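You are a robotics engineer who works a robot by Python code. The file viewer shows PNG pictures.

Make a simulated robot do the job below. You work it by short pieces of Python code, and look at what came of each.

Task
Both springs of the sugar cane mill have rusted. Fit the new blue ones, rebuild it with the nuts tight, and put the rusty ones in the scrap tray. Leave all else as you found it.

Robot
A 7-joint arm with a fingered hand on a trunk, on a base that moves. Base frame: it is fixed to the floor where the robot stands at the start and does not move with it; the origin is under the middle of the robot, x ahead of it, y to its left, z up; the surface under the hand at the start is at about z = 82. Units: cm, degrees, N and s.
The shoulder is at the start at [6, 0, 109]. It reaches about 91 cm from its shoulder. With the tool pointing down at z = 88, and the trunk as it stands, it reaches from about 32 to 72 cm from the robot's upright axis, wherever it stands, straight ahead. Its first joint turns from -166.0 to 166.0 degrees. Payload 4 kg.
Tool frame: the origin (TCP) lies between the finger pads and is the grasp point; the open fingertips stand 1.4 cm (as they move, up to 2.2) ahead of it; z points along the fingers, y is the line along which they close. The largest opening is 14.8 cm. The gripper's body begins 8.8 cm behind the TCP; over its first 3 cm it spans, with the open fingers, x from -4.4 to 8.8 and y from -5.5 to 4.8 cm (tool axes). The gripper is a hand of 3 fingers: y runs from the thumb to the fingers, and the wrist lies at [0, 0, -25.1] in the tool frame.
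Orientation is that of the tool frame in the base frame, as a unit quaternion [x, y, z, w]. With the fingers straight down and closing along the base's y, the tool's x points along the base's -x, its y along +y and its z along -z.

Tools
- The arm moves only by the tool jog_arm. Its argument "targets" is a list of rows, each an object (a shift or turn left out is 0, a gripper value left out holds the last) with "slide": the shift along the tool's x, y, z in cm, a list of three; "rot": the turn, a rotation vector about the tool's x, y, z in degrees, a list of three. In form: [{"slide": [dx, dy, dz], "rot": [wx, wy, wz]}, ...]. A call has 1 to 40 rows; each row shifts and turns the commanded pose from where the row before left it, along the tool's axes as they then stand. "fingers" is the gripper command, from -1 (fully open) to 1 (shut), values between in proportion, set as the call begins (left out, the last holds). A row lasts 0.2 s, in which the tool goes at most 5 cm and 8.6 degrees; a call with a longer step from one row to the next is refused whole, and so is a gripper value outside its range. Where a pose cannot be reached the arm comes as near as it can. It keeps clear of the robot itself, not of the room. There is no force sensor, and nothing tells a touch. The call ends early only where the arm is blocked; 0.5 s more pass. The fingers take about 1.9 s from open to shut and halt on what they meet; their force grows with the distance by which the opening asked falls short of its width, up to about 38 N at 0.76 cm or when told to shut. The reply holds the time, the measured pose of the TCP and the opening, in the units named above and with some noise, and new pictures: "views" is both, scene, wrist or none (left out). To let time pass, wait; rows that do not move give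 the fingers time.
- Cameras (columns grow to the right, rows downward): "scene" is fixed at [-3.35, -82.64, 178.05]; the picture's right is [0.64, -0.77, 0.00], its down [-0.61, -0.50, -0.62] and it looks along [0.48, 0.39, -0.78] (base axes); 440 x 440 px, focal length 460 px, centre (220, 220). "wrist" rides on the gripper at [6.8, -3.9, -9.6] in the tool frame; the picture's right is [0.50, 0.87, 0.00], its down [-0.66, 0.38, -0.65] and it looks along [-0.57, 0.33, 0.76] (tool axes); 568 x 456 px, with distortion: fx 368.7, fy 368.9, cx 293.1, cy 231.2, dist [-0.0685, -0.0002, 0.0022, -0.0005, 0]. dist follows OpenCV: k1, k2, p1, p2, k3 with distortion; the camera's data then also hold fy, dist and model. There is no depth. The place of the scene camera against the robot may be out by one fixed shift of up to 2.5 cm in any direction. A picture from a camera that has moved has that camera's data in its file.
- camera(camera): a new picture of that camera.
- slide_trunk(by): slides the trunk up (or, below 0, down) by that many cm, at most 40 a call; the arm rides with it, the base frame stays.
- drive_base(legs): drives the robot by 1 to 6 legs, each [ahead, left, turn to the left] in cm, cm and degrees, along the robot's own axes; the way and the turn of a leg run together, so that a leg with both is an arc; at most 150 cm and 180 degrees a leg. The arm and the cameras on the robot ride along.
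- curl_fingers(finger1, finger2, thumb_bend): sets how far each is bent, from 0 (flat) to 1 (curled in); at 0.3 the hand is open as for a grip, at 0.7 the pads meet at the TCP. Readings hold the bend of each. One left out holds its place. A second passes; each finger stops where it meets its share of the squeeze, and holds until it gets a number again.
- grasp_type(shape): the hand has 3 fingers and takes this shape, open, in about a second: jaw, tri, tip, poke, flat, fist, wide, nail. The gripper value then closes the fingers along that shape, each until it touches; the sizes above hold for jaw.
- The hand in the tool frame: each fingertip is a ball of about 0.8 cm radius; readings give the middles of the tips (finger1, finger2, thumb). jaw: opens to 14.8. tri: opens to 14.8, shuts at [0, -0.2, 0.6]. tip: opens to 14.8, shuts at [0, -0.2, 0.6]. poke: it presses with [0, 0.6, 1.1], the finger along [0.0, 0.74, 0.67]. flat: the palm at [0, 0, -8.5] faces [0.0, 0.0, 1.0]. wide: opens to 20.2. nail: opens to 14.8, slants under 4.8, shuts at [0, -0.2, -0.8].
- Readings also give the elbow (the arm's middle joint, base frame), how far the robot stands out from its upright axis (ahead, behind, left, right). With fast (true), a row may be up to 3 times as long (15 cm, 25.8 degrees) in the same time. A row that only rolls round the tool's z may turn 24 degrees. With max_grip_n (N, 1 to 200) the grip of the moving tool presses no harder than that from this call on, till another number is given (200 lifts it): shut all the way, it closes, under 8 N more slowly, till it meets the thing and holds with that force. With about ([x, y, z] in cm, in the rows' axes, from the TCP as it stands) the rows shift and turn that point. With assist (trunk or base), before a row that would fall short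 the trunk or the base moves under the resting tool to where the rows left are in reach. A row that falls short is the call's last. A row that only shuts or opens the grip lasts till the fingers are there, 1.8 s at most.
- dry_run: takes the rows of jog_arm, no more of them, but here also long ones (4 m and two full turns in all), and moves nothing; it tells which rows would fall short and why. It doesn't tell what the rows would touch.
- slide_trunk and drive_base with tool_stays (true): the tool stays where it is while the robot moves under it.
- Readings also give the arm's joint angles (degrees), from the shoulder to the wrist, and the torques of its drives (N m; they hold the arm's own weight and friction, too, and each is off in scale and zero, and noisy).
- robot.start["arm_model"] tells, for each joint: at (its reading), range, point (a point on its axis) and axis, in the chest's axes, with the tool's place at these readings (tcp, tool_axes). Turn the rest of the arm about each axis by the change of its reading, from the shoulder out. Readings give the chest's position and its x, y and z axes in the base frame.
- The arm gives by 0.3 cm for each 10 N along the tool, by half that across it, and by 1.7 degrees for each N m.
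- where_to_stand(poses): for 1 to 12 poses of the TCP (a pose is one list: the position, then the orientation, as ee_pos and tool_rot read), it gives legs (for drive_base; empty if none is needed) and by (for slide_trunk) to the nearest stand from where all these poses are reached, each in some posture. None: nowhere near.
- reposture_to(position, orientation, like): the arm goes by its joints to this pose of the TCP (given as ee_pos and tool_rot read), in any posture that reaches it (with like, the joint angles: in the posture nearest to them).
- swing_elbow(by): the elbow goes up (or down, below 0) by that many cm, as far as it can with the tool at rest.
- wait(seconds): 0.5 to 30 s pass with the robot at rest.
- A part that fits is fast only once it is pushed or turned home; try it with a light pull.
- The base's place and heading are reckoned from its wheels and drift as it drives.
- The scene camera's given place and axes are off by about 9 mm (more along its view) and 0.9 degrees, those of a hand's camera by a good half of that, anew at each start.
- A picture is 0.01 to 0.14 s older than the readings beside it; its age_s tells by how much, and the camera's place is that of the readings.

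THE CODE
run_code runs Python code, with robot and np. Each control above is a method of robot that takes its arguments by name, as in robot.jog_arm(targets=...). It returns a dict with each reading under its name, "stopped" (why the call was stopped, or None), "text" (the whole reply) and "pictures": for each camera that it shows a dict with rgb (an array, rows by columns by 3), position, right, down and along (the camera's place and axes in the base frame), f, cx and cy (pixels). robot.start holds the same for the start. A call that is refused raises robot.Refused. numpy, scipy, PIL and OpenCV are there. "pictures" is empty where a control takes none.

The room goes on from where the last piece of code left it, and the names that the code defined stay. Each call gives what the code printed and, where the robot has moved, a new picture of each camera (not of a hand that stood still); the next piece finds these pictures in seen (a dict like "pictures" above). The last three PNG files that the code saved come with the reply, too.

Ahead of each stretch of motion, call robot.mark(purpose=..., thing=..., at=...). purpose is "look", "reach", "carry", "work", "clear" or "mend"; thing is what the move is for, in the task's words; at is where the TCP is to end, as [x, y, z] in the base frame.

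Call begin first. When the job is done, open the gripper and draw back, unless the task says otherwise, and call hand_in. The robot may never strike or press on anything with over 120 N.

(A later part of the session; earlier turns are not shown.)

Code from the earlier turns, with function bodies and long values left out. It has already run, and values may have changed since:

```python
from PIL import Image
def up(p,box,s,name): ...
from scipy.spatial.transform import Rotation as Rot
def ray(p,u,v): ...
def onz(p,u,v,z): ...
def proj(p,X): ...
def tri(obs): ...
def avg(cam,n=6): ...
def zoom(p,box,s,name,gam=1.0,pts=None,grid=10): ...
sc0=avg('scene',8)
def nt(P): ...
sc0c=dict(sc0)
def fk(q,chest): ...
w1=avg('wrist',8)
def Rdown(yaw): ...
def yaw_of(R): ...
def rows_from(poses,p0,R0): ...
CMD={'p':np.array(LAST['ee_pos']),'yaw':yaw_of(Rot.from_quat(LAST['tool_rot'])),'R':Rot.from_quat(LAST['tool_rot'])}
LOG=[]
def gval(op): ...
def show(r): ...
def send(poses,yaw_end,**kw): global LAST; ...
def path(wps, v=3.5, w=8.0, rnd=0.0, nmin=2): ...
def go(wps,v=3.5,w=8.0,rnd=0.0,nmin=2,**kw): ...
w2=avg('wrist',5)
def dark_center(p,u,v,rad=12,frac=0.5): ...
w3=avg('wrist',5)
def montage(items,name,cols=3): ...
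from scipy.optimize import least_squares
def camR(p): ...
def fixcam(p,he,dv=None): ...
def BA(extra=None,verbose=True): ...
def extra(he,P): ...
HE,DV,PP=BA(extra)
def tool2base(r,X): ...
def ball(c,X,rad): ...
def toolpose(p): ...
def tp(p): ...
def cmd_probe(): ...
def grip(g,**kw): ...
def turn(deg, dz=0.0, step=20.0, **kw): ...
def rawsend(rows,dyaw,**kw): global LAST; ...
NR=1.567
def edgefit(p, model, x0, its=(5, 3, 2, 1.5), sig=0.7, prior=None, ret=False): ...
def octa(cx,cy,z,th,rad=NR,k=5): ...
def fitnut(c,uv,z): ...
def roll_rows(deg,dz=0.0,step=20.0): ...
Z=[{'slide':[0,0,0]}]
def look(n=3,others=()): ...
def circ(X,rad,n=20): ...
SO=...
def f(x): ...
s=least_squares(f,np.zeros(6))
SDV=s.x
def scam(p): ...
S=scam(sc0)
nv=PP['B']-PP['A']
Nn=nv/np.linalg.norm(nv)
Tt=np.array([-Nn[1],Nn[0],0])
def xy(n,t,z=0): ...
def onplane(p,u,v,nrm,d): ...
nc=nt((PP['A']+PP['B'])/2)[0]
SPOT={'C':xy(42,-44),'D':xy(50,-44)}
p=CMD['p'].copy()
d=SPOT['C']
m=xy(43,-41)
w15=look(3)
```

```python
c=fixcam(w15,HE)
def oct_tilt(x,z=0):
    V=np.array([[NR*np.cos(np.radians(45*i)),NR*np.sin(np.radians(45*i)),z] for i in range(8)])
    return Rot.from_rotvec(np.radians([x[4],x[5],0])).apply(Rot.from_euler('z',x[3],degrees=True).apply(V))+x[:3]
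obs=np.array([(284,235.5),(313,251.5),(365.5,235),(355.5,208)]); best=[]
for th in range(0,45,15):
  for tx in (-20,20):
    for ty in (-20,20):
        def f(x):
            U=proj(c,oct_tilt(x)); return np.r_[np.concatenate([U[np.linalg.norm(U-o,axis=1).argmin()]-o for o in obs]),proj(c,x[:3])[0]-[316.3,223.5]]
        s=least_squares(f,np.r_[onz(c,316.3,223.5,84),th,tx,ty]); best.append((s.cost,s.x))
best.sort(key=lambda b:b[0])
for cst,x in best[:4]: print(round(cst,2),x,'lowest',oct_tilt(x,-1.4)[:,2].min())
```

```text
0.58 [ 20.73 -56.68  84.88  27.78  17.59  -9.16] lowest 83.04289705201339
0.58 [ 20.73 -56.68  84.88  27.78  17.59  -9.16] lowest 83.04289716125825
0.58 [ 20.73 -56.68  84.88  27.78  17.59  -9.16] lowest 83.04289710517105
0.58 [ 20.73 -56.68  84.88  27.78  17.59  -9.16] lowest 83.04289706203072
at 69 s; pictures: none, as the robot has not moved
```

```python
d=SPOT['C']
r=go([(d[0],d[1],83.75,-90)],v=0.5)
r=grip(gval(4.6),max_grip_n=8)
w16=look(3)
```

```text
t 70.5 pos [20.76, -57.14, 83.56] cmd [ 20.77 -57.17  83.75] yaw -90.0 cmdyaw -90.0 tilt [ 0.   -0.16] open 1.08 stopped None
   q [68.7, 32.2, 21.1, 123.7, -24.2, 27.9, -29.2] tq [-0.36, -13.27, 1.03, -3.37, -0.14, 0.04, 0.0] tips [[1.53, -1.65, -0.42], [0.93, 1.86, -0.63], [-0.02, -1.13, 0.31]] chest z 108.95
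t 73.1 pos [20.77, -57.14, 83.59] cmd [ 20.77 -57.17  83.75] yaw -89.9 cmdyaw -90.0 tilt [ 0.08 -0.24] open 4.63 stopped None
   q [68.7, 32.1, 21.1, 123.7, -24.2, 27.9, -29.2] tq [-0.13, -13.1, 1.29, -3.38, -0.09, 0.03, -0.01] tips [[2.43, 1.49, 0.48], [-2.47, 1.51, 0.54], [0.05, -3.12, 0.58]] chest z 108.95
true [ 20.75 -57.29  83.54] yaw -89.95 tilt [ 0.04 -0.23]
  held/near nut [ 20.76 -57.39  83.52  20.59] px [304.73 225.06] err 0.09 n 15 rel [ 0.01 -0.11 -0.02] ang-yaw 20.5
at 73 s; pictures: scene, wrist
```

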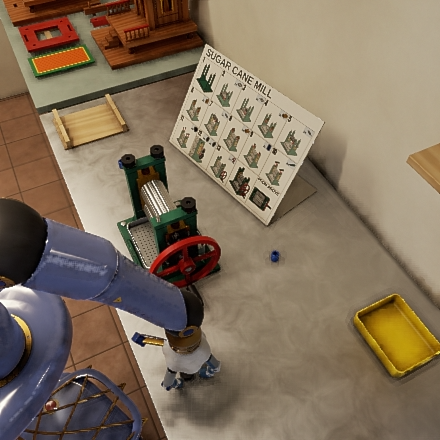

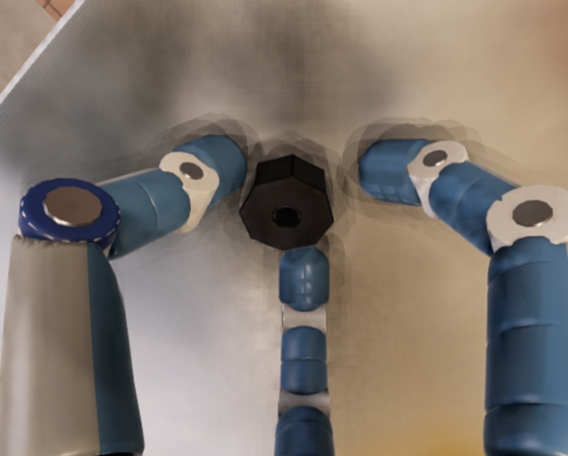

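```python
x,u,e,E=fitnut(fixcam(w16,HE),(286,216),83.4); print(x,u,e,len(E)); LAID={'C':x}
NC={'C':np.array([34.12,-38.39]),'D':np.array([40.15,-41.06])}
p=CMD['p'].copy(); m=xy(44,-41); d=NC['D']
robot.mark(purpose='reach',thing='second nut of the sugar cane mill',at=[*map(float,d),106.55])
r=go([(p[0],p[1],95,-112),(m[0],m[1],111,-160),(d[0],d[1],111,-250),(d[0],d[1],106.6,-256.4)],rnd=2.2,v=3.2,w=8.2,fingers=gval(4.5),max_grip_n=200)
w17=look(3)
```

```text
[ 19.96 -57.26  83.71  23.61] [286.16 216.56] 0.28797540783899833 40
t 78.2 pos [40.06, -41.14, 106.5] cmd [ 40.15 -41.06 106.6 ] yaw 103.6 cmdyaw -256.4 tilt [-0.04  0.32] open 4.62 stopped None
   q [34.7, 18.9, 22.6, 93.4, -7.4, 69.4, 155.6] tq [0.32, -13.09, 0.89, -5.54, -0.06, -0.12, -0.07] tips [[2.58, 1.6, 0.53], [-2.67, 1.46, 0.59], [-0.03, -2.96, 0.61]] chest z 108.83
true [ 40.24 -41.17 106.6 ] yaw 103.68 tilt [-0.1   0.37]
  held/near nut [ 40.27 -41.2  106.54  22.18] px [306.04 221.15] err 0.17 n 38 rel [ 0.03 -0.03 -0.06] ang-yaw 8.5
at 78 s; pictures: scene, wrist
```

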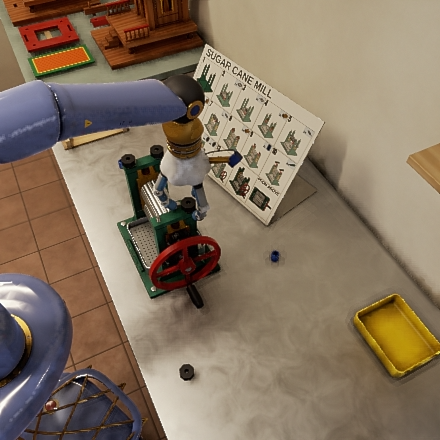

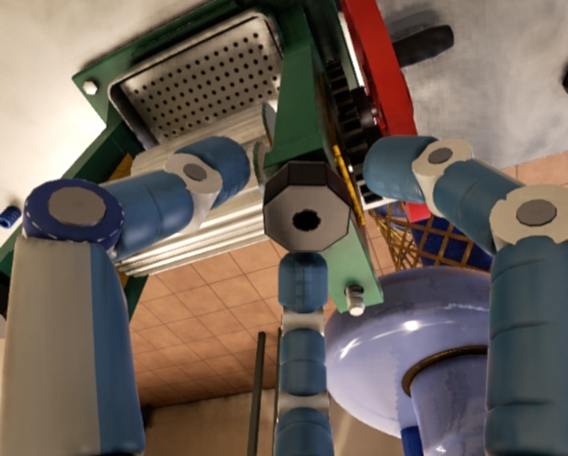

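```python
robot.mark(purpose='work',thing='second nut of the sugar cane mill',at=[40.15,-41.06,107.3])
r=rawsend([{'slide':[0,0,0.05]}]+Z+roll_rows(330,0.08,20),330,fingers=1.0,max_grip_n=200)
w18=look(2)
```

```text
t 83.6 pos [40.19, -41.22, 106.47] cmd [ 40.15 -41.06 106.63] yaw 73.7 cmdyaw 73.6 tilt [0.09 0.07] open 2.9 stopped None
   q [69.9, 49.6, 89.4, 93.6, -49.7, 87.2, -141.5] tq [-1.58, -13.78, 7.17, -4.07, 0.44, -0.19, -0.05] tips [[1.62, 0.89, 0.44], [-1.81, 0.99, 0.53], [-0.03, -1.83, 0.38]] chest z 108.95
true [ 40.18 -41.24 106.47] yaw 73.79 tilt [0.07 0.17]
  held/near nut [ 40.19 -41.16 106.57  36.09] px [305.28 226.74] err 0.30 n 37 rel [0.01 0.08 0.1 ] ang-yaw 7.3
at 84 s; pictures: scene, wrist
```

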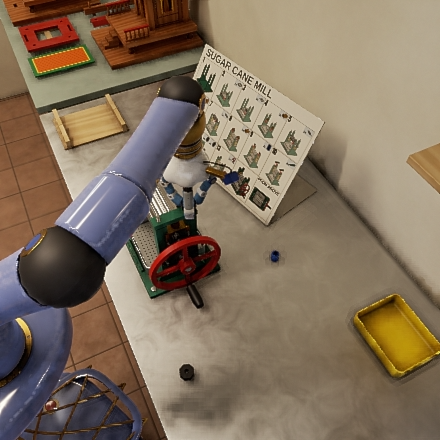

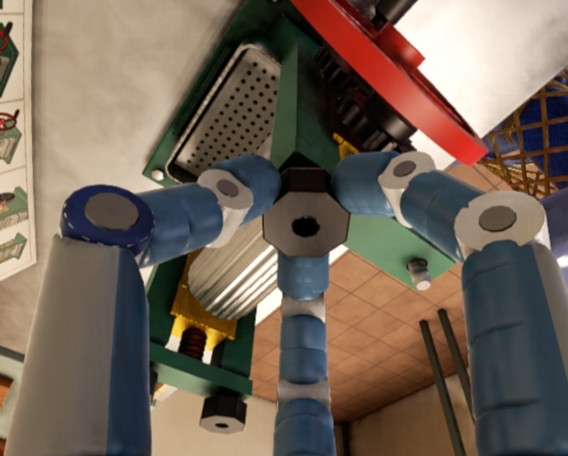

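```python
def stroke(back,fwd,dzb,dzf,pull=0.0,N=15):
    rawsend(Z+roll_rows(back,dzb,23),back,fingers=gval(4.3),max_grip_n=N)
    return rawsend(Z+roll_rows(fwd,dzf,22)+([{'slide':[0,0,-pull]}] if pull else []),fwd,fingers=1.0,max_grip_n=N)
r=stroke(-338,300,0.0,0.09)
w19=look(2)
```

```text
t 88.7 pos [40.31, -41.01, 106.52] cmd [ 40.15 -41.06 106.63] yaw 95.2 cmdyaw -264.4 tilt [-0.32 -0.01] open 4.25 stopped None
   q [33.2, 19.0, 21.0, 93.2, -7.2, 69.4, 163.9] tq [-0.55, -12.4, 0.8, -6.25, -0.17, 0.03, -0.02] tips [[2.56, 1.5, 0.57], [-2.57, 1.4, 0.63], [0.05, -2.84, 0.64]] chest z 109.11
t 94.0 pos [40.14, -41.03, 106.58] cmd [ 40.15 -41.06 106.72] yaw 35.4 cmdyaw 35.6 tilt [0. 0.] open 2.67 stopped None
   q [69.0, 42.7, 82.3, 93.4, -42.7, 82.2, -108.1] tq [-0.3, -13.35, 5.43, -5.48, -0.2, -0.13, 0.01] tips [[1.76, 0.93, 0.51], [-1.85, 1.08, 0.6], [0.04, -2.04, 0.42]] chest z 109.02
true [ 40.27 -41.13 106.55] yaw 35.47 tilt [0.05 0.02]
  held/near nut [ 40.17 -41.25 106.7   22.25] px [307.54 222.88] err 0.41 n 37 rel [-0.1  -0.12  0.16] ang-yaw 31.8
at 94 s; pictures: scene, wrist
```

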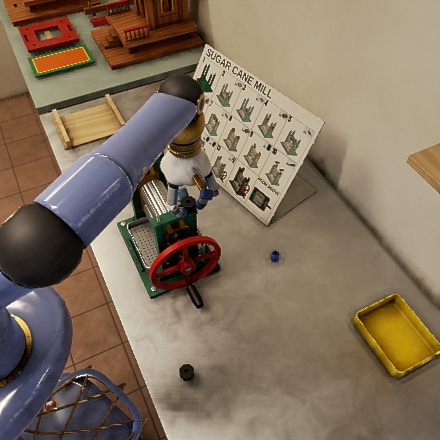

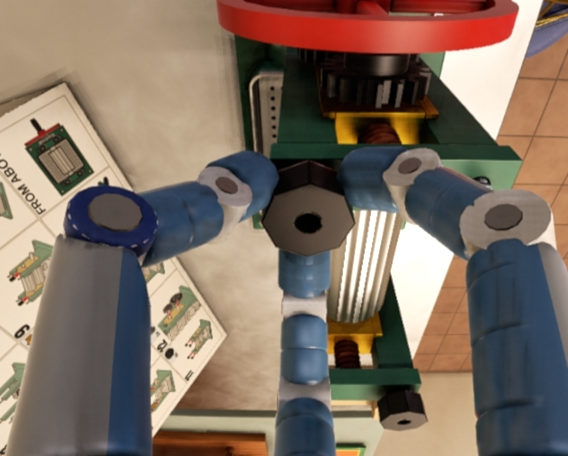

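```python
r=stroke(-300,300,0.0,0.09)
r=stroke(-300,300,0.0,0.09)
r=stroke(-300,300,0.0,0.2,pull=0.2,N=12)
w20=look(3)
```

```text
t 98.6 pos [40.25, -41.13, 106.59] cmd [ 40.15 -41.06 106.72] yaw 95.5 cmdyaw -264.4 tilt [-0.41  0.06] open 4.34 stopped None
   q [33.1, 18.9, 20.9, 92.9, -7.1, 69.8, 163.5] tq [-0.4, -12.4, 0.72, -6.36, -0.15, 0.07, -0.03] tips [[2.52, 1.46, 0.56], [-2.6, 1.48, 0.59], [-0.01, -2.93, 0.6]] chest z 109.0
t 103.2 pos [40.11, -41.3, 106.8] cmd [ 40.15 -41.06 106.81] yaw 35.4 cmdyaw 35.6 tilt [-0.11 -0.03] open 2.66 stopped None
   q [69.1, 42.8, 82.4, 93.1, -42.7, 82.6, -108.4] tq [-1.5, -12.99, 6.51, -5.99, -0.14, -0.75, -0.06] tips [[1.84, 0.97, 0.6], [-1.86, 1.13, 0.61], [-0.04, -1.92, 0.53]] chest z 109.04
t 108.0 pos [40.06, -41.11, 106.79] cmd [ 40.15 -41.06 106.81] yaw 95.4 cmdyaw -264.4 tilt [0.16 0.01] open 4.25 stopped None
   q [32.0, 18.2, 19.3, 93.5, -6.4, 69.2, 163.2] tq [-0.07, -12.96, 0.74, -5.83, -0.18, -0.08, -0.06] tips [[2.63, 1.53, 0.6], [-2.46, 1.55, 0.61], [0.07, -3.09, 0.58]] chest z 109.03
t 112.9 pos [40.27, -41.13, 106.83] cmd [ 40.15 -41.06 106.9 ] yaw 35.6 cmdyaw 35.6 tilt [ 0.25 -0.04] open 2.45 stopped None
   q [69.2, 42.5, 82.5, 93.3, -42.7, 82.3, -108.4] tq [-0.76, -12.42, 4.9, -5.07, 0.1, 0.18, -0.01] tips [[1.83, 1.03, 0.58], [-1.78, 1.0, 0.58], [0.06, -1.99, 0.62]] chest z 109.05
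t 117.6 pos [40.26, -40.99, 106.91] cmd [ 40.15 -41.06 106.9 ] yaw 95.4 cmdyaw -264.4 tilt [ 0.08 -0.08] open 4.19 stopped None
   q [31.6, 18.4, 18.8, 93.0, -6.2, 69.5, 162.9] tq [-0.42, -12.47, 0.88, -6.11, -0.1, 0.01, -0.07] tips [[2.64, 1.52, 0.56], [-2.47, 1.48, 0.59], [-0.03, -3.0, 0.66]] chest z 109.05
t 122.5 pos [40.3, -41.02, 107.29] cmd [ 40.15 -41.06 107.3 ] yaw 35.5 cmdyaw 35.6 tilt [-0.03  0.11] open 2.51 stopped None
   q [69.0, 41.7, 81.8, 92.6, -41.5, 82.5, -109.1] tq [-0.76, -12.82, 4.76, -4.73, 0.0, -0.1, 0.04] tips [[1.92, 1.0, 0.63], [-1.87, 1.08, 0.62], [0.03, -2.01, 0.6]] chest z 109.02
true [ 40.29 -41.13 107.27] yaw 35.46 tilt [0.11 0.21]
  held/near nut [ 40.21 -41.26 107.35  18.08] px [306.98 221.25] err 0.34 n 38 rel [-0.08 -0.12  0.07] ang-yaw 27.6
at 123 s; pictures: scene, wrist
```

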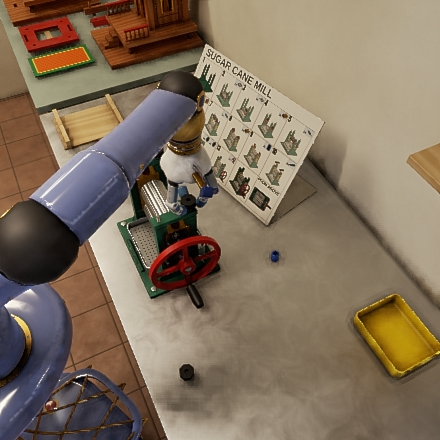

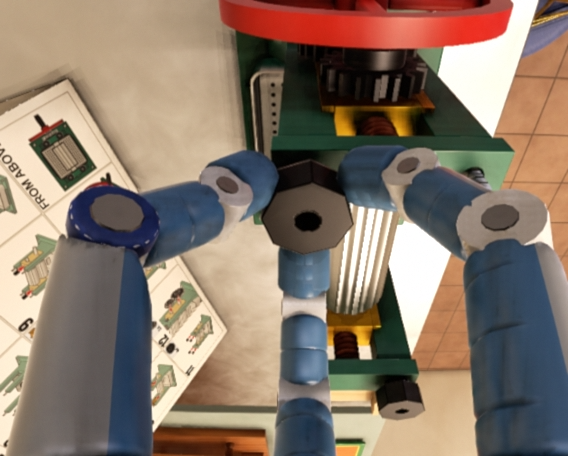

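```python
zoom(w20,(255,60,535,240),4.2,'a.png',0.6)
zoom(w18,(340,170,480,310),7,'b.png',0.7)
zoom(w17,(310,220,400,330),9,'c.png',0.8)
```

```text
at 123 s; pictures: a.png, b.png, c.png
```

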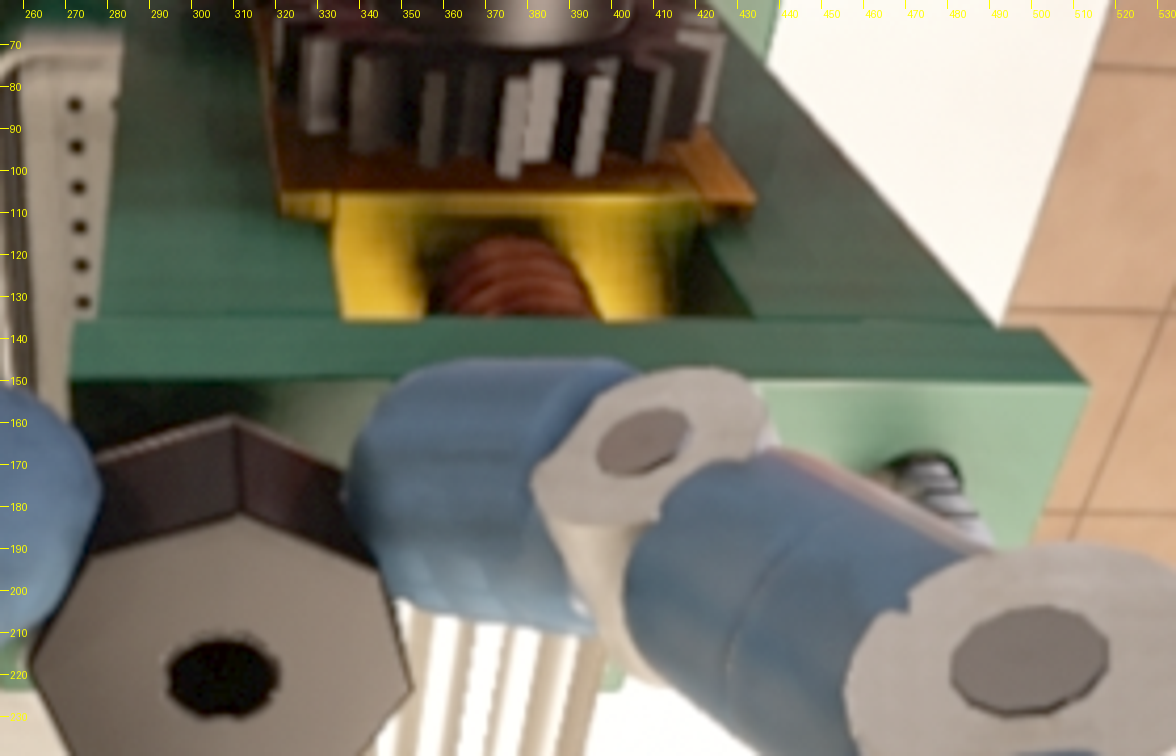

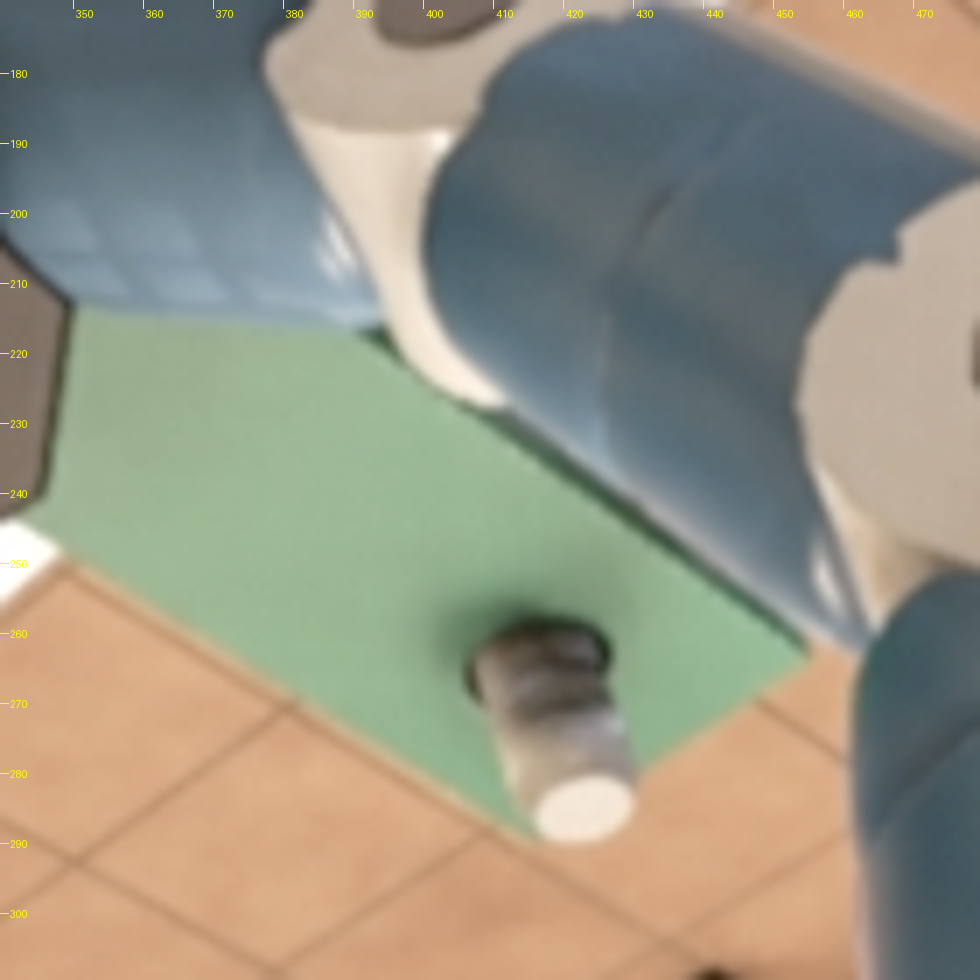

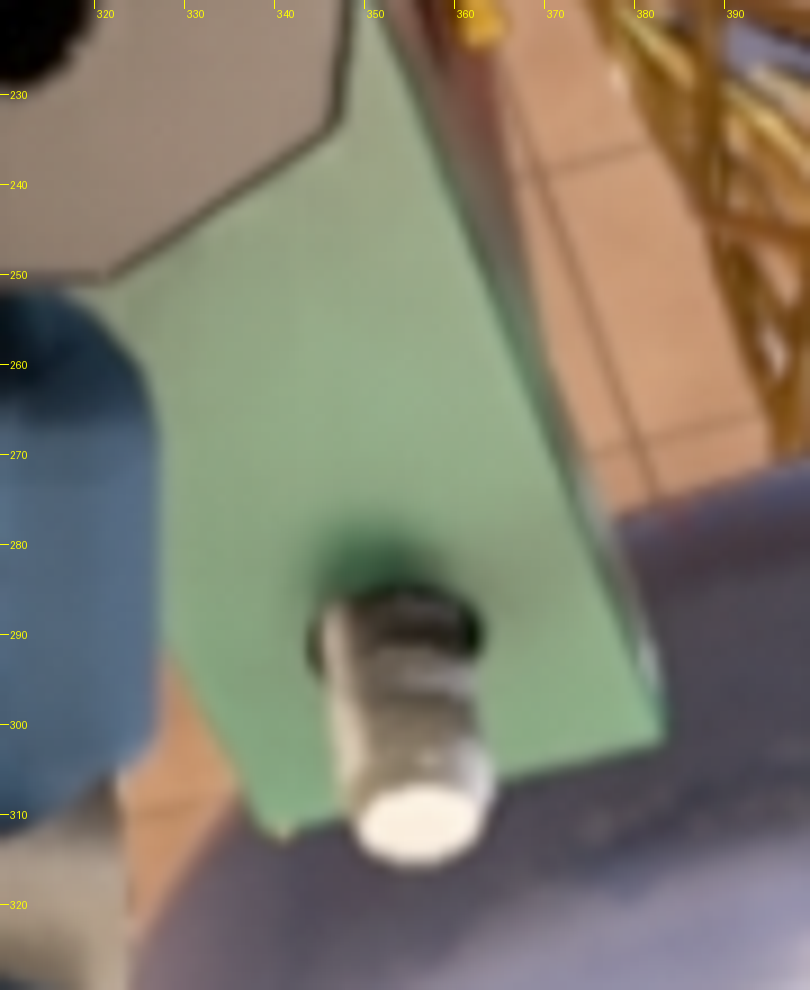

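```python
c17,c18,c20=[fixcam(w_,HE) for w_ in (w17,w18,w20)]
zb=105.05
print('w17',[nt(onz(c17,*uv,zb)) for uv in ((383.5,302),(340,312.8),(353.5,290.5),(343.7,291.5),(363.2,289.5))])
print('w18',[nt(onz(c18,*uv,zb)) for uv in ((455.5,263),(416,290),(416.3,264.5))])
print('w20',[nt(onz(c20,*uv,zb)) for uv in ((513.5,150.5),(269.5,150))],[nt(onz(c20,502,137.5,z)) for z in (104.5,104.3,104.1)])
print('stud top',[nt(onz(c17,356,311,z)) for z in (105.9,106.1,106.3)],[nt(onz(c18,423,285.2,z)) for z in (105.9,106.1,106.3)], nt(onz(c17,349.3,312,106.1)),nt(onz(c17,362.8,310,106.1)))
tb=nt(onz(c20,513.5,150.5,zb))[1]
print('block top front',[nt(onplane(c20,*uv,Tt,tb-0.2)) for uv in ((331,105.5),(418,106))])
p=CMD['p'].copy(); d=SPOT['D']; m=xy(51,-41)
robot.mark(purpose='carry',thing='second nut of the sugar cane mill',at=[*map(float,d[:2]),83.7])
r=go([(p[0],p[1],p[2]+4,30),(m[0],m[1],110,-30),(d[0],d[1],95,-60),(d[0],d[1],84.5,-75)],rnd=2.0,v=3.2,w=8.2,max_grip_n=8)
w21=look(3)
```

```text
w17 [array([ 46.2 , -22.76, 105.05]), array([ 46.17, -20.56, 105.05]), array([ 47.57, -21.66, 105.05]), array([ 47.67, -21.21, 105.05]), array([ 47.47, -22.1 , 105.05])]
w18 [array([ 46.16, -22.97, 105.05]), array([ 46.12, -20.74, 105.05]), array([ 47.44, -21.86, 105.05])]
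w20 [array([ 45.85, -23.06, 105.05]), array([ 54.71, -23.03, 105.05])] [array([ 46.13, -23.29, 104.5 ]), array([ 46.  , -23.19, 104.3 ]), array([ 45.88, -23.09, 104.1 ])]
stud top [array([ 47.15, -21.56, 105.9 ]), array([ 47.42, -21.61, 106.1 ]), array([ 47.68, -21.67, 106.3 ])] [array([ 47.08, -21.67, 105.9 ]), array([ 47.31, -21.78, 106.1 ]), array([ 47.53, -21.9 , 106.3 ])] [ 47.46 -21.31 106.1 ] [ 47.37 -21.92 106.1 ]
block top front [array([ 52.28, -23.26, 101.55]), array([ 48.54, -23.26, 101.56])]
t 126.6 pos [27.95, -60.33, 84.61] cmd [ 28.09 -60.39  84.5 ] yaw -75.5 cmdyaw -75.0 tilt [-0.18  0.14] open 2.52 stopped None
   q [79.2, 45.7, 43.7, 107.6, -44.0, 45.4, -26.3] tq [-0.25, -15.37, 3.94, -3.28, -0.14, -0.07, -0.05] tips [[1.92, 1.0, 0.63], [-1.87, 1.08, 0.62], [0.03, -2.01, 0.6]] chest z 109.01
true [ 27.85 -60.63  84.54] yaw -75.22 tilt [-0.15  0.18]
  held/near nut [ 27.75 -60.54  84.55  40.9 ] px [306.22 220.35] err 0.17 n 35 rel [-0.09  0.09  0.01] ang-yaw 26.1
at 127 s; pictures: scene, wrist
```

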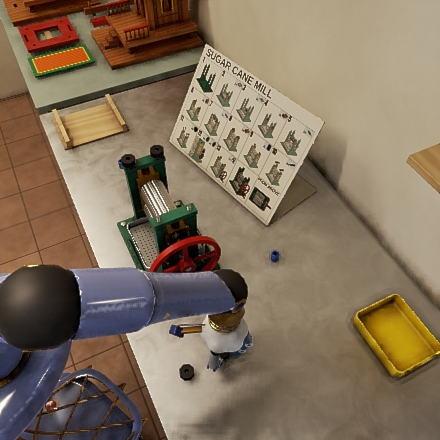

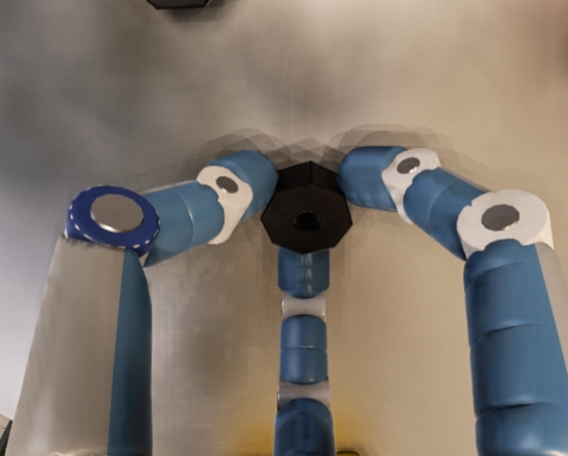

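```python
d=SPOT['D']
r=go([(d[0],d[1],83.65,-75)],v=0.5)
w22a=look(2)
r=grip(gval(4.6),max_grip_n=8)
w22=look(3)
c=fixcam(w22,HE); x,u,e,E=fitnut(c,(306,221),83.7); LAID['D']=x
for z in (104.4,104.5,104.6,104.7): print(z,nt(onz(c17,353.5,290.5,z)),nt(onz(c18,416.3,264.5,z)))
for nm,w_,c_ in (('17',w17,c17),('18',w18,c18),('20',w20,c20)): print(nm,nt(fitnut(c_,(306,222),106.5)[0][:3]))
```

```text
t 127.9 pos [28.04, -60.26, 83.81] cmd [ 28.09 -60.39  83.65] yaw -75.0 cmdyaw -75.0 tilt [0. 0.] open 2.55 stopped None
   q [78.4, 46.5, 42.7, 107.6, -44.8, 44.3, -25.6] tq [-0.27, -14.12, 2.85, -3.12, -0.13, 0.01, -0.02] tips [[1.92, 1.0, 0.63], [-1.84, 1.1, 0.58], [0.03, -2.01, 0.6]] chest z 109.02
true [ 28.06 -60.41  83.8 ] yaw -75.13 tilt [-0.07  0.02]
  held/near nut [ 27.97 -60.33  83.83  42.04] px [306.14 221.13] err 0.27 n 39 rel [-0.08  0.08  0.03] ang-yaw 27.2
t 129.2 pos [27.87, -60.34, 83.67] cmd [ 28.09 -60.39  83.65] yaw -75.0 cmdyaw -75.0 tilt [-0.09  0.07] open 4.42 stopped None
   q [78.4, 46.6, 42.6, 107.6, -44.9, 44.3, -25.6] tq [-0.24, -15.3, 3.58, -3.59, -0.06, 0.02, -0.02] tips [[2.71, 1.51, 0.65], [-2.63, 1.51, 0.6], [0.08, -3.1, 0.66]] chest z 109.01
true [ 27.94 -60.4   83.55] yaw -75.21 tilt [-0.07  0.12]
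  held/near nut [ 27.74 -60.25  83.86  14.61] px [305.39 223.37] err 0.33 n 25 rel [-0.2   0.15  0.31] ang-yaw 44.8
104.4 [ 46.79 -21.51 104.4 ] [ 46.78 -21.51 104.4 ]
104.5 [ 46.91 -21.53 104.5 ] [ 46.88 -21.56 104.5 ]
104.6 [ 47.03 -21.55 104.6 ] [ 46.98 -21.62 104.6 ]
104.7 [ 47.15 -21.58 104.7 ] [ 47.08 -21.67 104.7 ]
17 [ 53.45 -21.54 106.55]
18 [ 53.35 -21.53 106.57]
20 [ 53.4  -21.62 107.35]
at 129 s; pictures: scene, wrist
```

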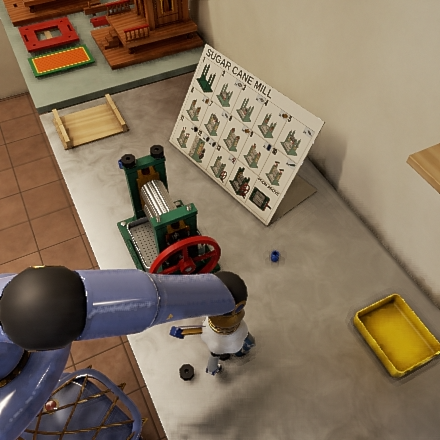

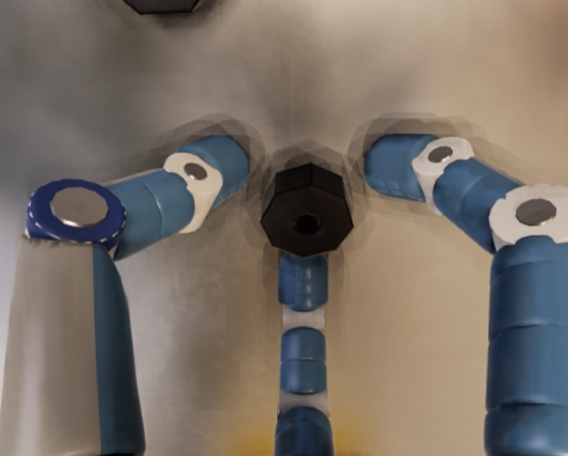

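```python
LAID['D']=np.array([27.95,-60.35,83.85,42.0])
zb=104.42
print('w17',[nt(onz(c17,*uv,zb)) for uv in ((383.5,302),(340,312.8),(343.7,291.5),(363.2,289.5))])
print('w20',[nt(onz(c20,*uv,zb)) for uv in ((513.5,150.5),(269.5,150))])
tb=nt(onz(c20,513.5,150.5,zb))[1]
print('bar bottom',nt(onplane(c20,502,137.5,Tt,tb)),'block top',[nt(onplane(c20,*uv,Tt,tb-0.2)) for uv in ((331,105.5),(418,106))])
BARYAW=-23.8
bc=np.r_[(NC['C']+NC['D'])/2,0]; g=bc+0.62*Tt
p=CMD['p'].copy(); m=xy(50,-41)
robot.mark(purpose='reach',thing='right crossbar of the sugar cane mill',at=[*map(float,g[:2]),104.7])
r=go([(p[0],p[1],95,-62),(m[0],m[1],110.5,-45),(g[0],g[1],110.5,BARYAW),(g[0],g[1],108,BARYAW)],rnd=2.2,v=3.2,w=8.2,fingers=gval(6.8),max_grip_n=12)
w23=avg('wrist',4); print(tp(w23))
zoom(w23,(130,40,480,330),3.3,'a.png',0.7,grid=20)
```

```text
w17 [array([ 45.37, -22.68, 104.42]), array([ 45.33, -20.35, 104.42]), array([ 46.92, -21.04, 104.42]), array([ 46.71, -21.98, 104.42])]
w20 [array([ 45.43, -22.72, 104.42]), array([ 54.77, -22.69, 104.42])]
bar bottom [ 45.42 -22.72 103.34] block top [array([ 52.2 , -22.92, 100.71]), array([ 48.25, -22.92, 100.72])]
t 133.0 pos [37.41, -39.15, 108.0] cmd [ 37.38 -39.16 108.  ] yaw -24.0 cmdyaw -23.8 tilt [ 0.09 -0.14] open 6.65 stopped None
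   q [71.4, 27.4, 74.6, 99.2, -27.5, 74.8, -57.0] tq [-0.01, -10.11, 3.51, -5.18, -0.03, -0.02, -0.06] tips [[3.6, 2.07, 0.57], [-3.59, 2.12, 0.66], [-0.02, -4.25, 0.55]] chest z 109.06
true [ 37.43 -39.18 108.06] yaw -24.09 tilt [ 0.02 -0.06]
at 133 s; pictures: scene, wrist, a.png
```

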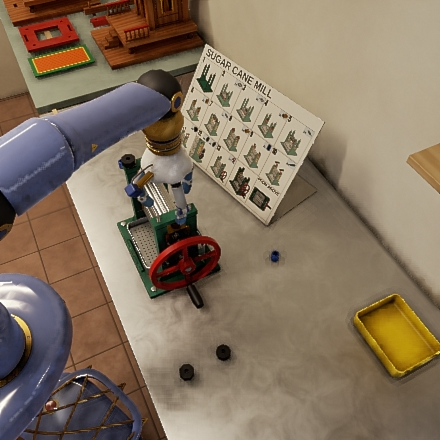

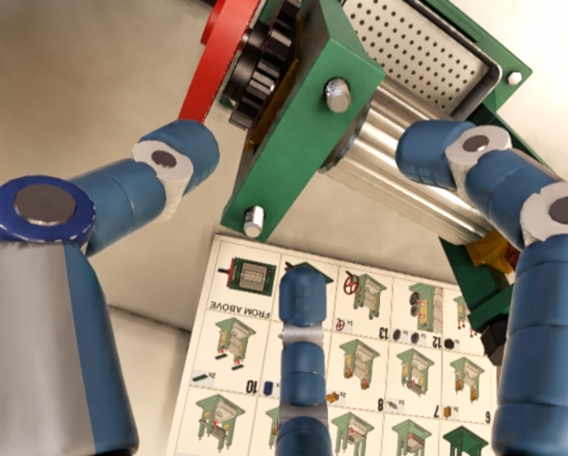

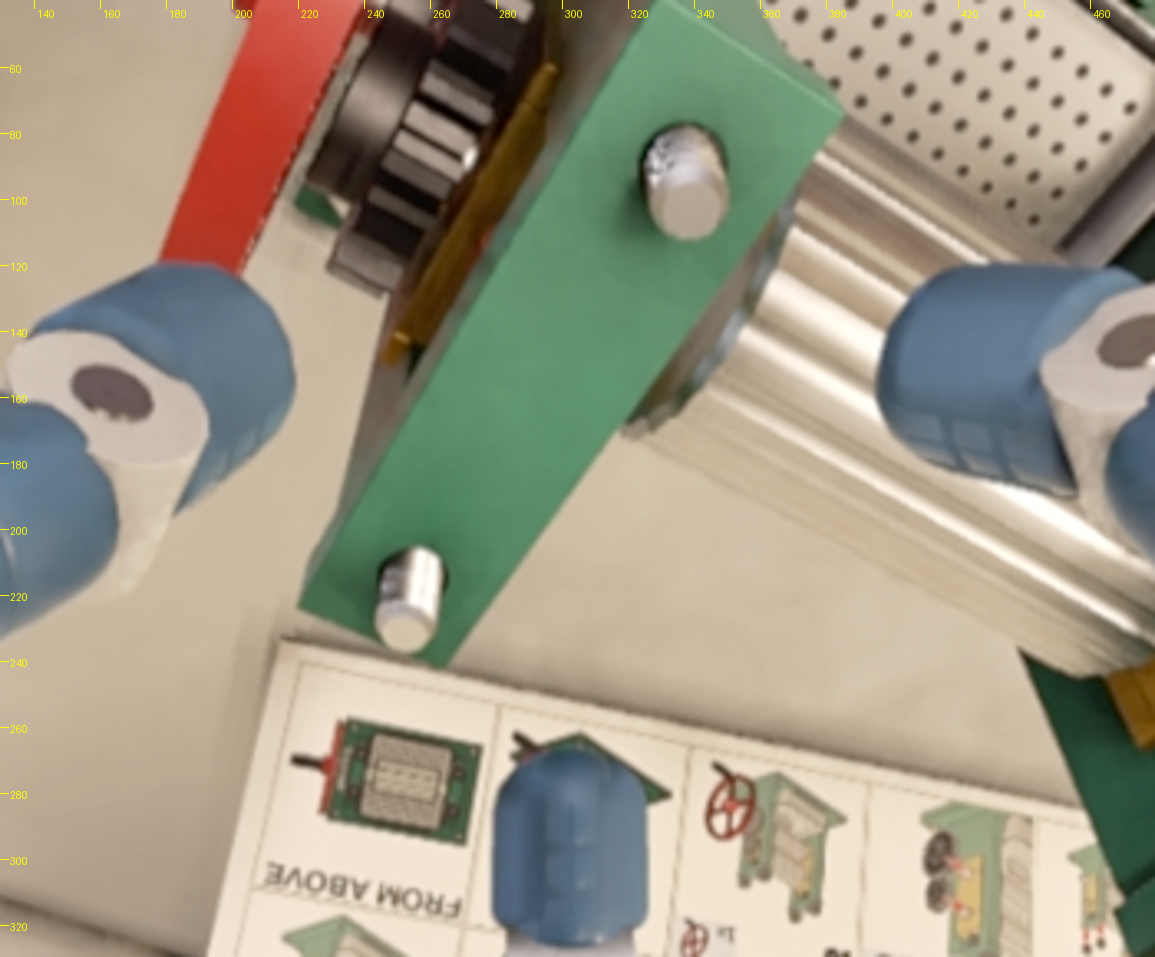

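```python
BL,BW,BT=9.38,2.35,1.0
def rect(cx,cy,z,th,L=BL,W=BW,tilt=(0,0),k=(14,4)):
    V=np.array([[-L/2,-W/2,0],[L/2,-W/2,0],[L/2,W/2,0],[-L/2,W/2,0],[-L/2,-W/2,0]])
    Sg=np.array([[V[i]+(V[i+1]-V[i])*(u-.01),V[i]+(V[i+1]-V[i])*(u+.01)] for i in range(4) for u in np.linspace(.06,.94,k[i%2])])
    R=Rot.from_euler('z',th,degrees=True)*Rot.from_rotvec(np.radians([tilt[0],tilt[1],0]))
    return R.apply(Sg.reshape(-1,3)).reshape(-1,2,3)+[cx,cy,z]
c=fixcam(w23,HE)
x,e,E=edgefit(c,lambda x:rect(*x),[37.2,-39.8,104.42,-23.8,BL,BW],its=(3,2,1.5),prior=[1,1,.05,5,1,1],ret=True); print(x,e,len(E),nt(x[:3]))
print([nt(onz(c,*uv,104.42)) for uv in ((337,91.5),(254.5,215.3))],[nt(onz(c,*uv,105.6)) for uv in ((338.3,102),(251.5,230.5))])
zoom(w23,(190,20,400,260),4.5,'a.png',0.7,pts=E,grid=20)
Image.fromarray(w23['rgb']).crop((180,300,400,456)).rotate(180).resize((220*5,156*5),Image.LANCZOS).save('b.png')
```

```text
[ 37.12 -39.8  104.42 -24.13   9.34   2.36] 0.19835426544201984 34 [ 49.98 -21.52 104.42]
[array([ 46.72, -21.45, 104.42]), array([ 53.36, -21.51, 104.42])] [array([ 46.69, -21.53, 105.6 ]), array([ 53.28, -21.57, 105.6 ])]
at 133 s; pictures: a.png, b.png
```

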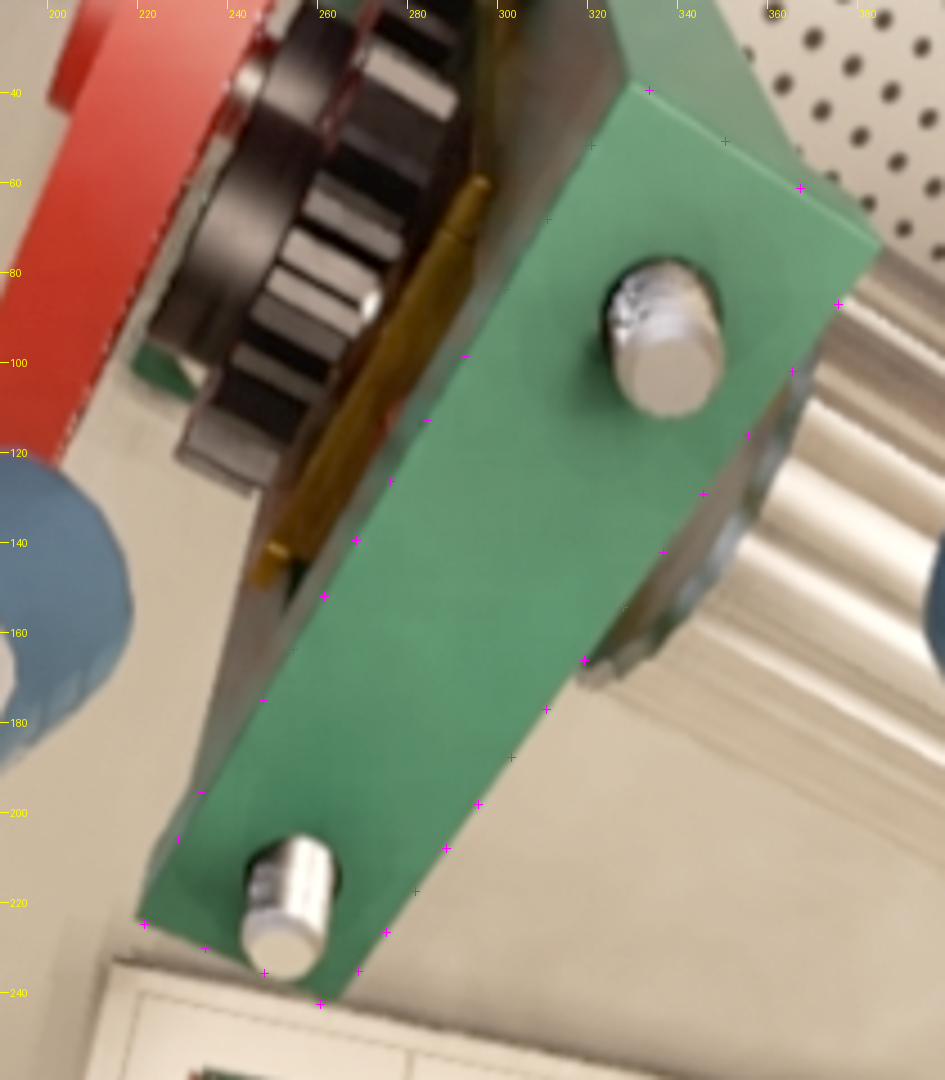

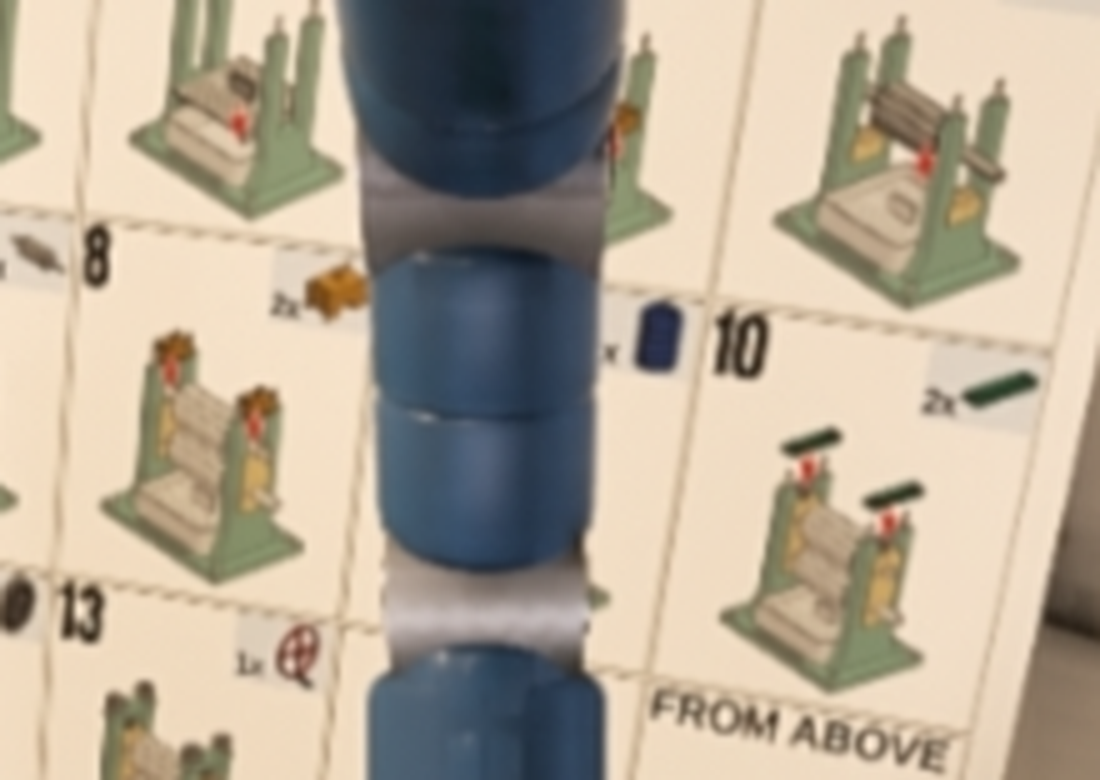

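```python
BARYAW=-24.0
r=go([(g[0],g[1],104.6,BARYAW)],v=1.5,fingers=gval(6.2))
w24a=avg('wrist',3)
r=grip(1.0,max_grip_n=12)
w24=avg('wrist',4); print(tp(w24)); GRIP_BAR2=dict(p=CMD['p'].copy(),yaw=CMD['yaw'],r=LOG[-1])
zoom(w24,(130,40,480,330),3.3,'a.png',0.7,grid=20)
```

```text
t 134.2 pos [37.48, -38.99, 104.46] cmd [ 37.38 -39.16 104.6 ] yaw -24.0 cmdyaw -24.0 tilt [ 0.11 -0.02] open 6.15 stopped None
   q [69.6, 29.3, 71.9, 103.1, -29.8, 69.7, -55.2] tq [-0.01, -10.33, 3.38, -5.03, -0.09, -0.01, -0.02] tips [[3.32, 1.89, 0.56], [-3.45, 1.9, 0.62], [-0.04, -3.92, 0.6]] chest z 109.06
t 136.1 pos [37.47, -39.0, 104.47] cmd [ 37.38 -39.16 104.6 ] yaw -24.0 cmdyaw -24.0 tilt [ 0.11 -0.02] open 3.07 stopped None
   q [69.6, 29.3, 71.9, 103.1, -29.8, 69.6, -55.2] tq [-0.06, -9.79, 3.16, -5.13, -0.21, -0.01, 0.02] tips [[1.74, 1.1, 0.55], [-1.61, 1.12, 0.59], [-0.02, -2.57, 0.57]] chest z 109.06
true [ 37.66 -39.17 104.41] yaw -24.10 tilt [ 0.17 -0.03]
at 136 s; pictures: scene, wrist, a.png
```

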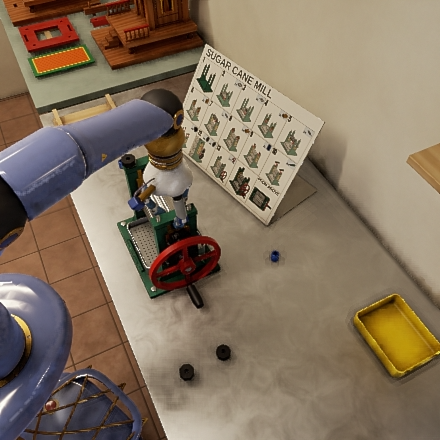

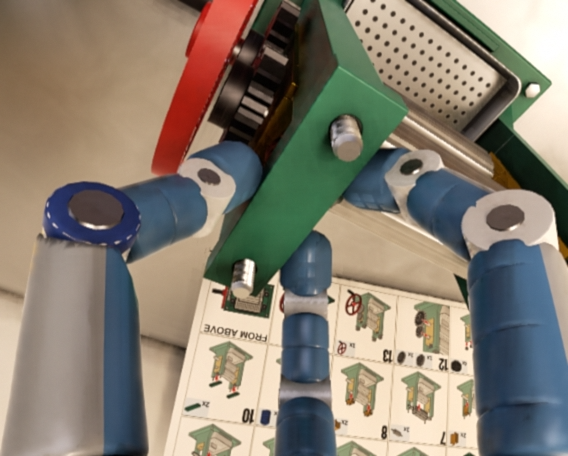

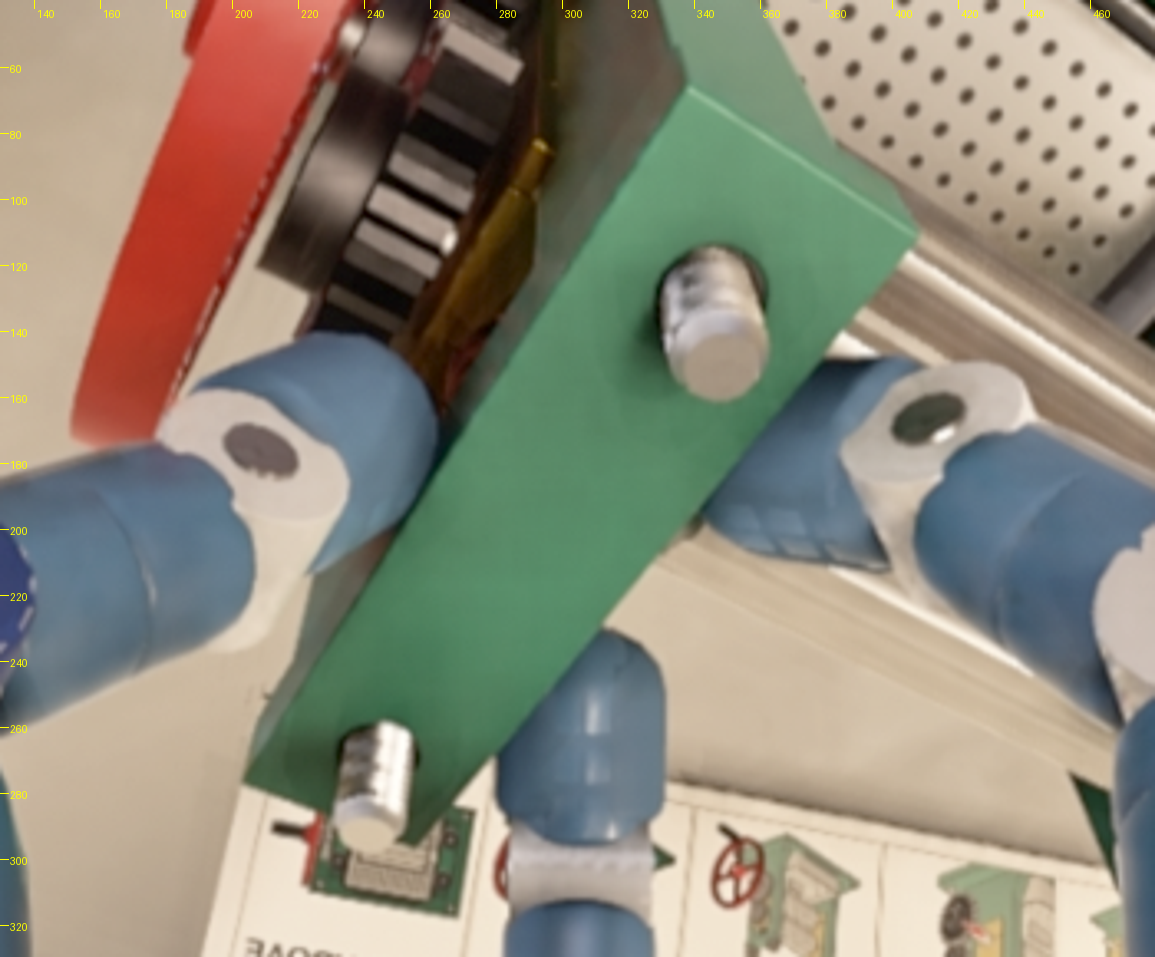

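```python
lc=(LAID['C'][:2]+LAID['D'][:2])/2
robot.mark(purpose='carry',thing='right crossbar of the sugar cane mill',at=[float(lc[0]),float(lc[1]),85.0])
r=go([(g[0],g[1],107.6,BARYAW)],v=0.7)
w25=avg('wrist',4); print(tp(w25))
zoom(w25,(130,40,480,330),3.3,'a.png',0.7,grid=20)
```

```text
t 138.2 pos [37.48, -39.16, 107.46] cmd [ 37.38 -39.16 107.6 ] yaw -24.0 cmdyaw -24.0 tilt [ 0.11 -0.02] open 2.74 stopped None
   q [71.0, 27.3, 73.7, 99.9, -27.3, 73.6, -57.2] tq [-0.41, -9.84, 3.37, -5.82, -0.12, 0.0, -0.03] tips [[0.81, 1.04, 0.2], [-0.84, 0.99, 0.17], [0.02, -2.55, 0.58]] chest z 109.06
true [ 37.36 -39.29 107.39] yaw -24.04 tilt [ 0.17 -0.04]
at 138 s; pictures: scene, wrist, a.png
```

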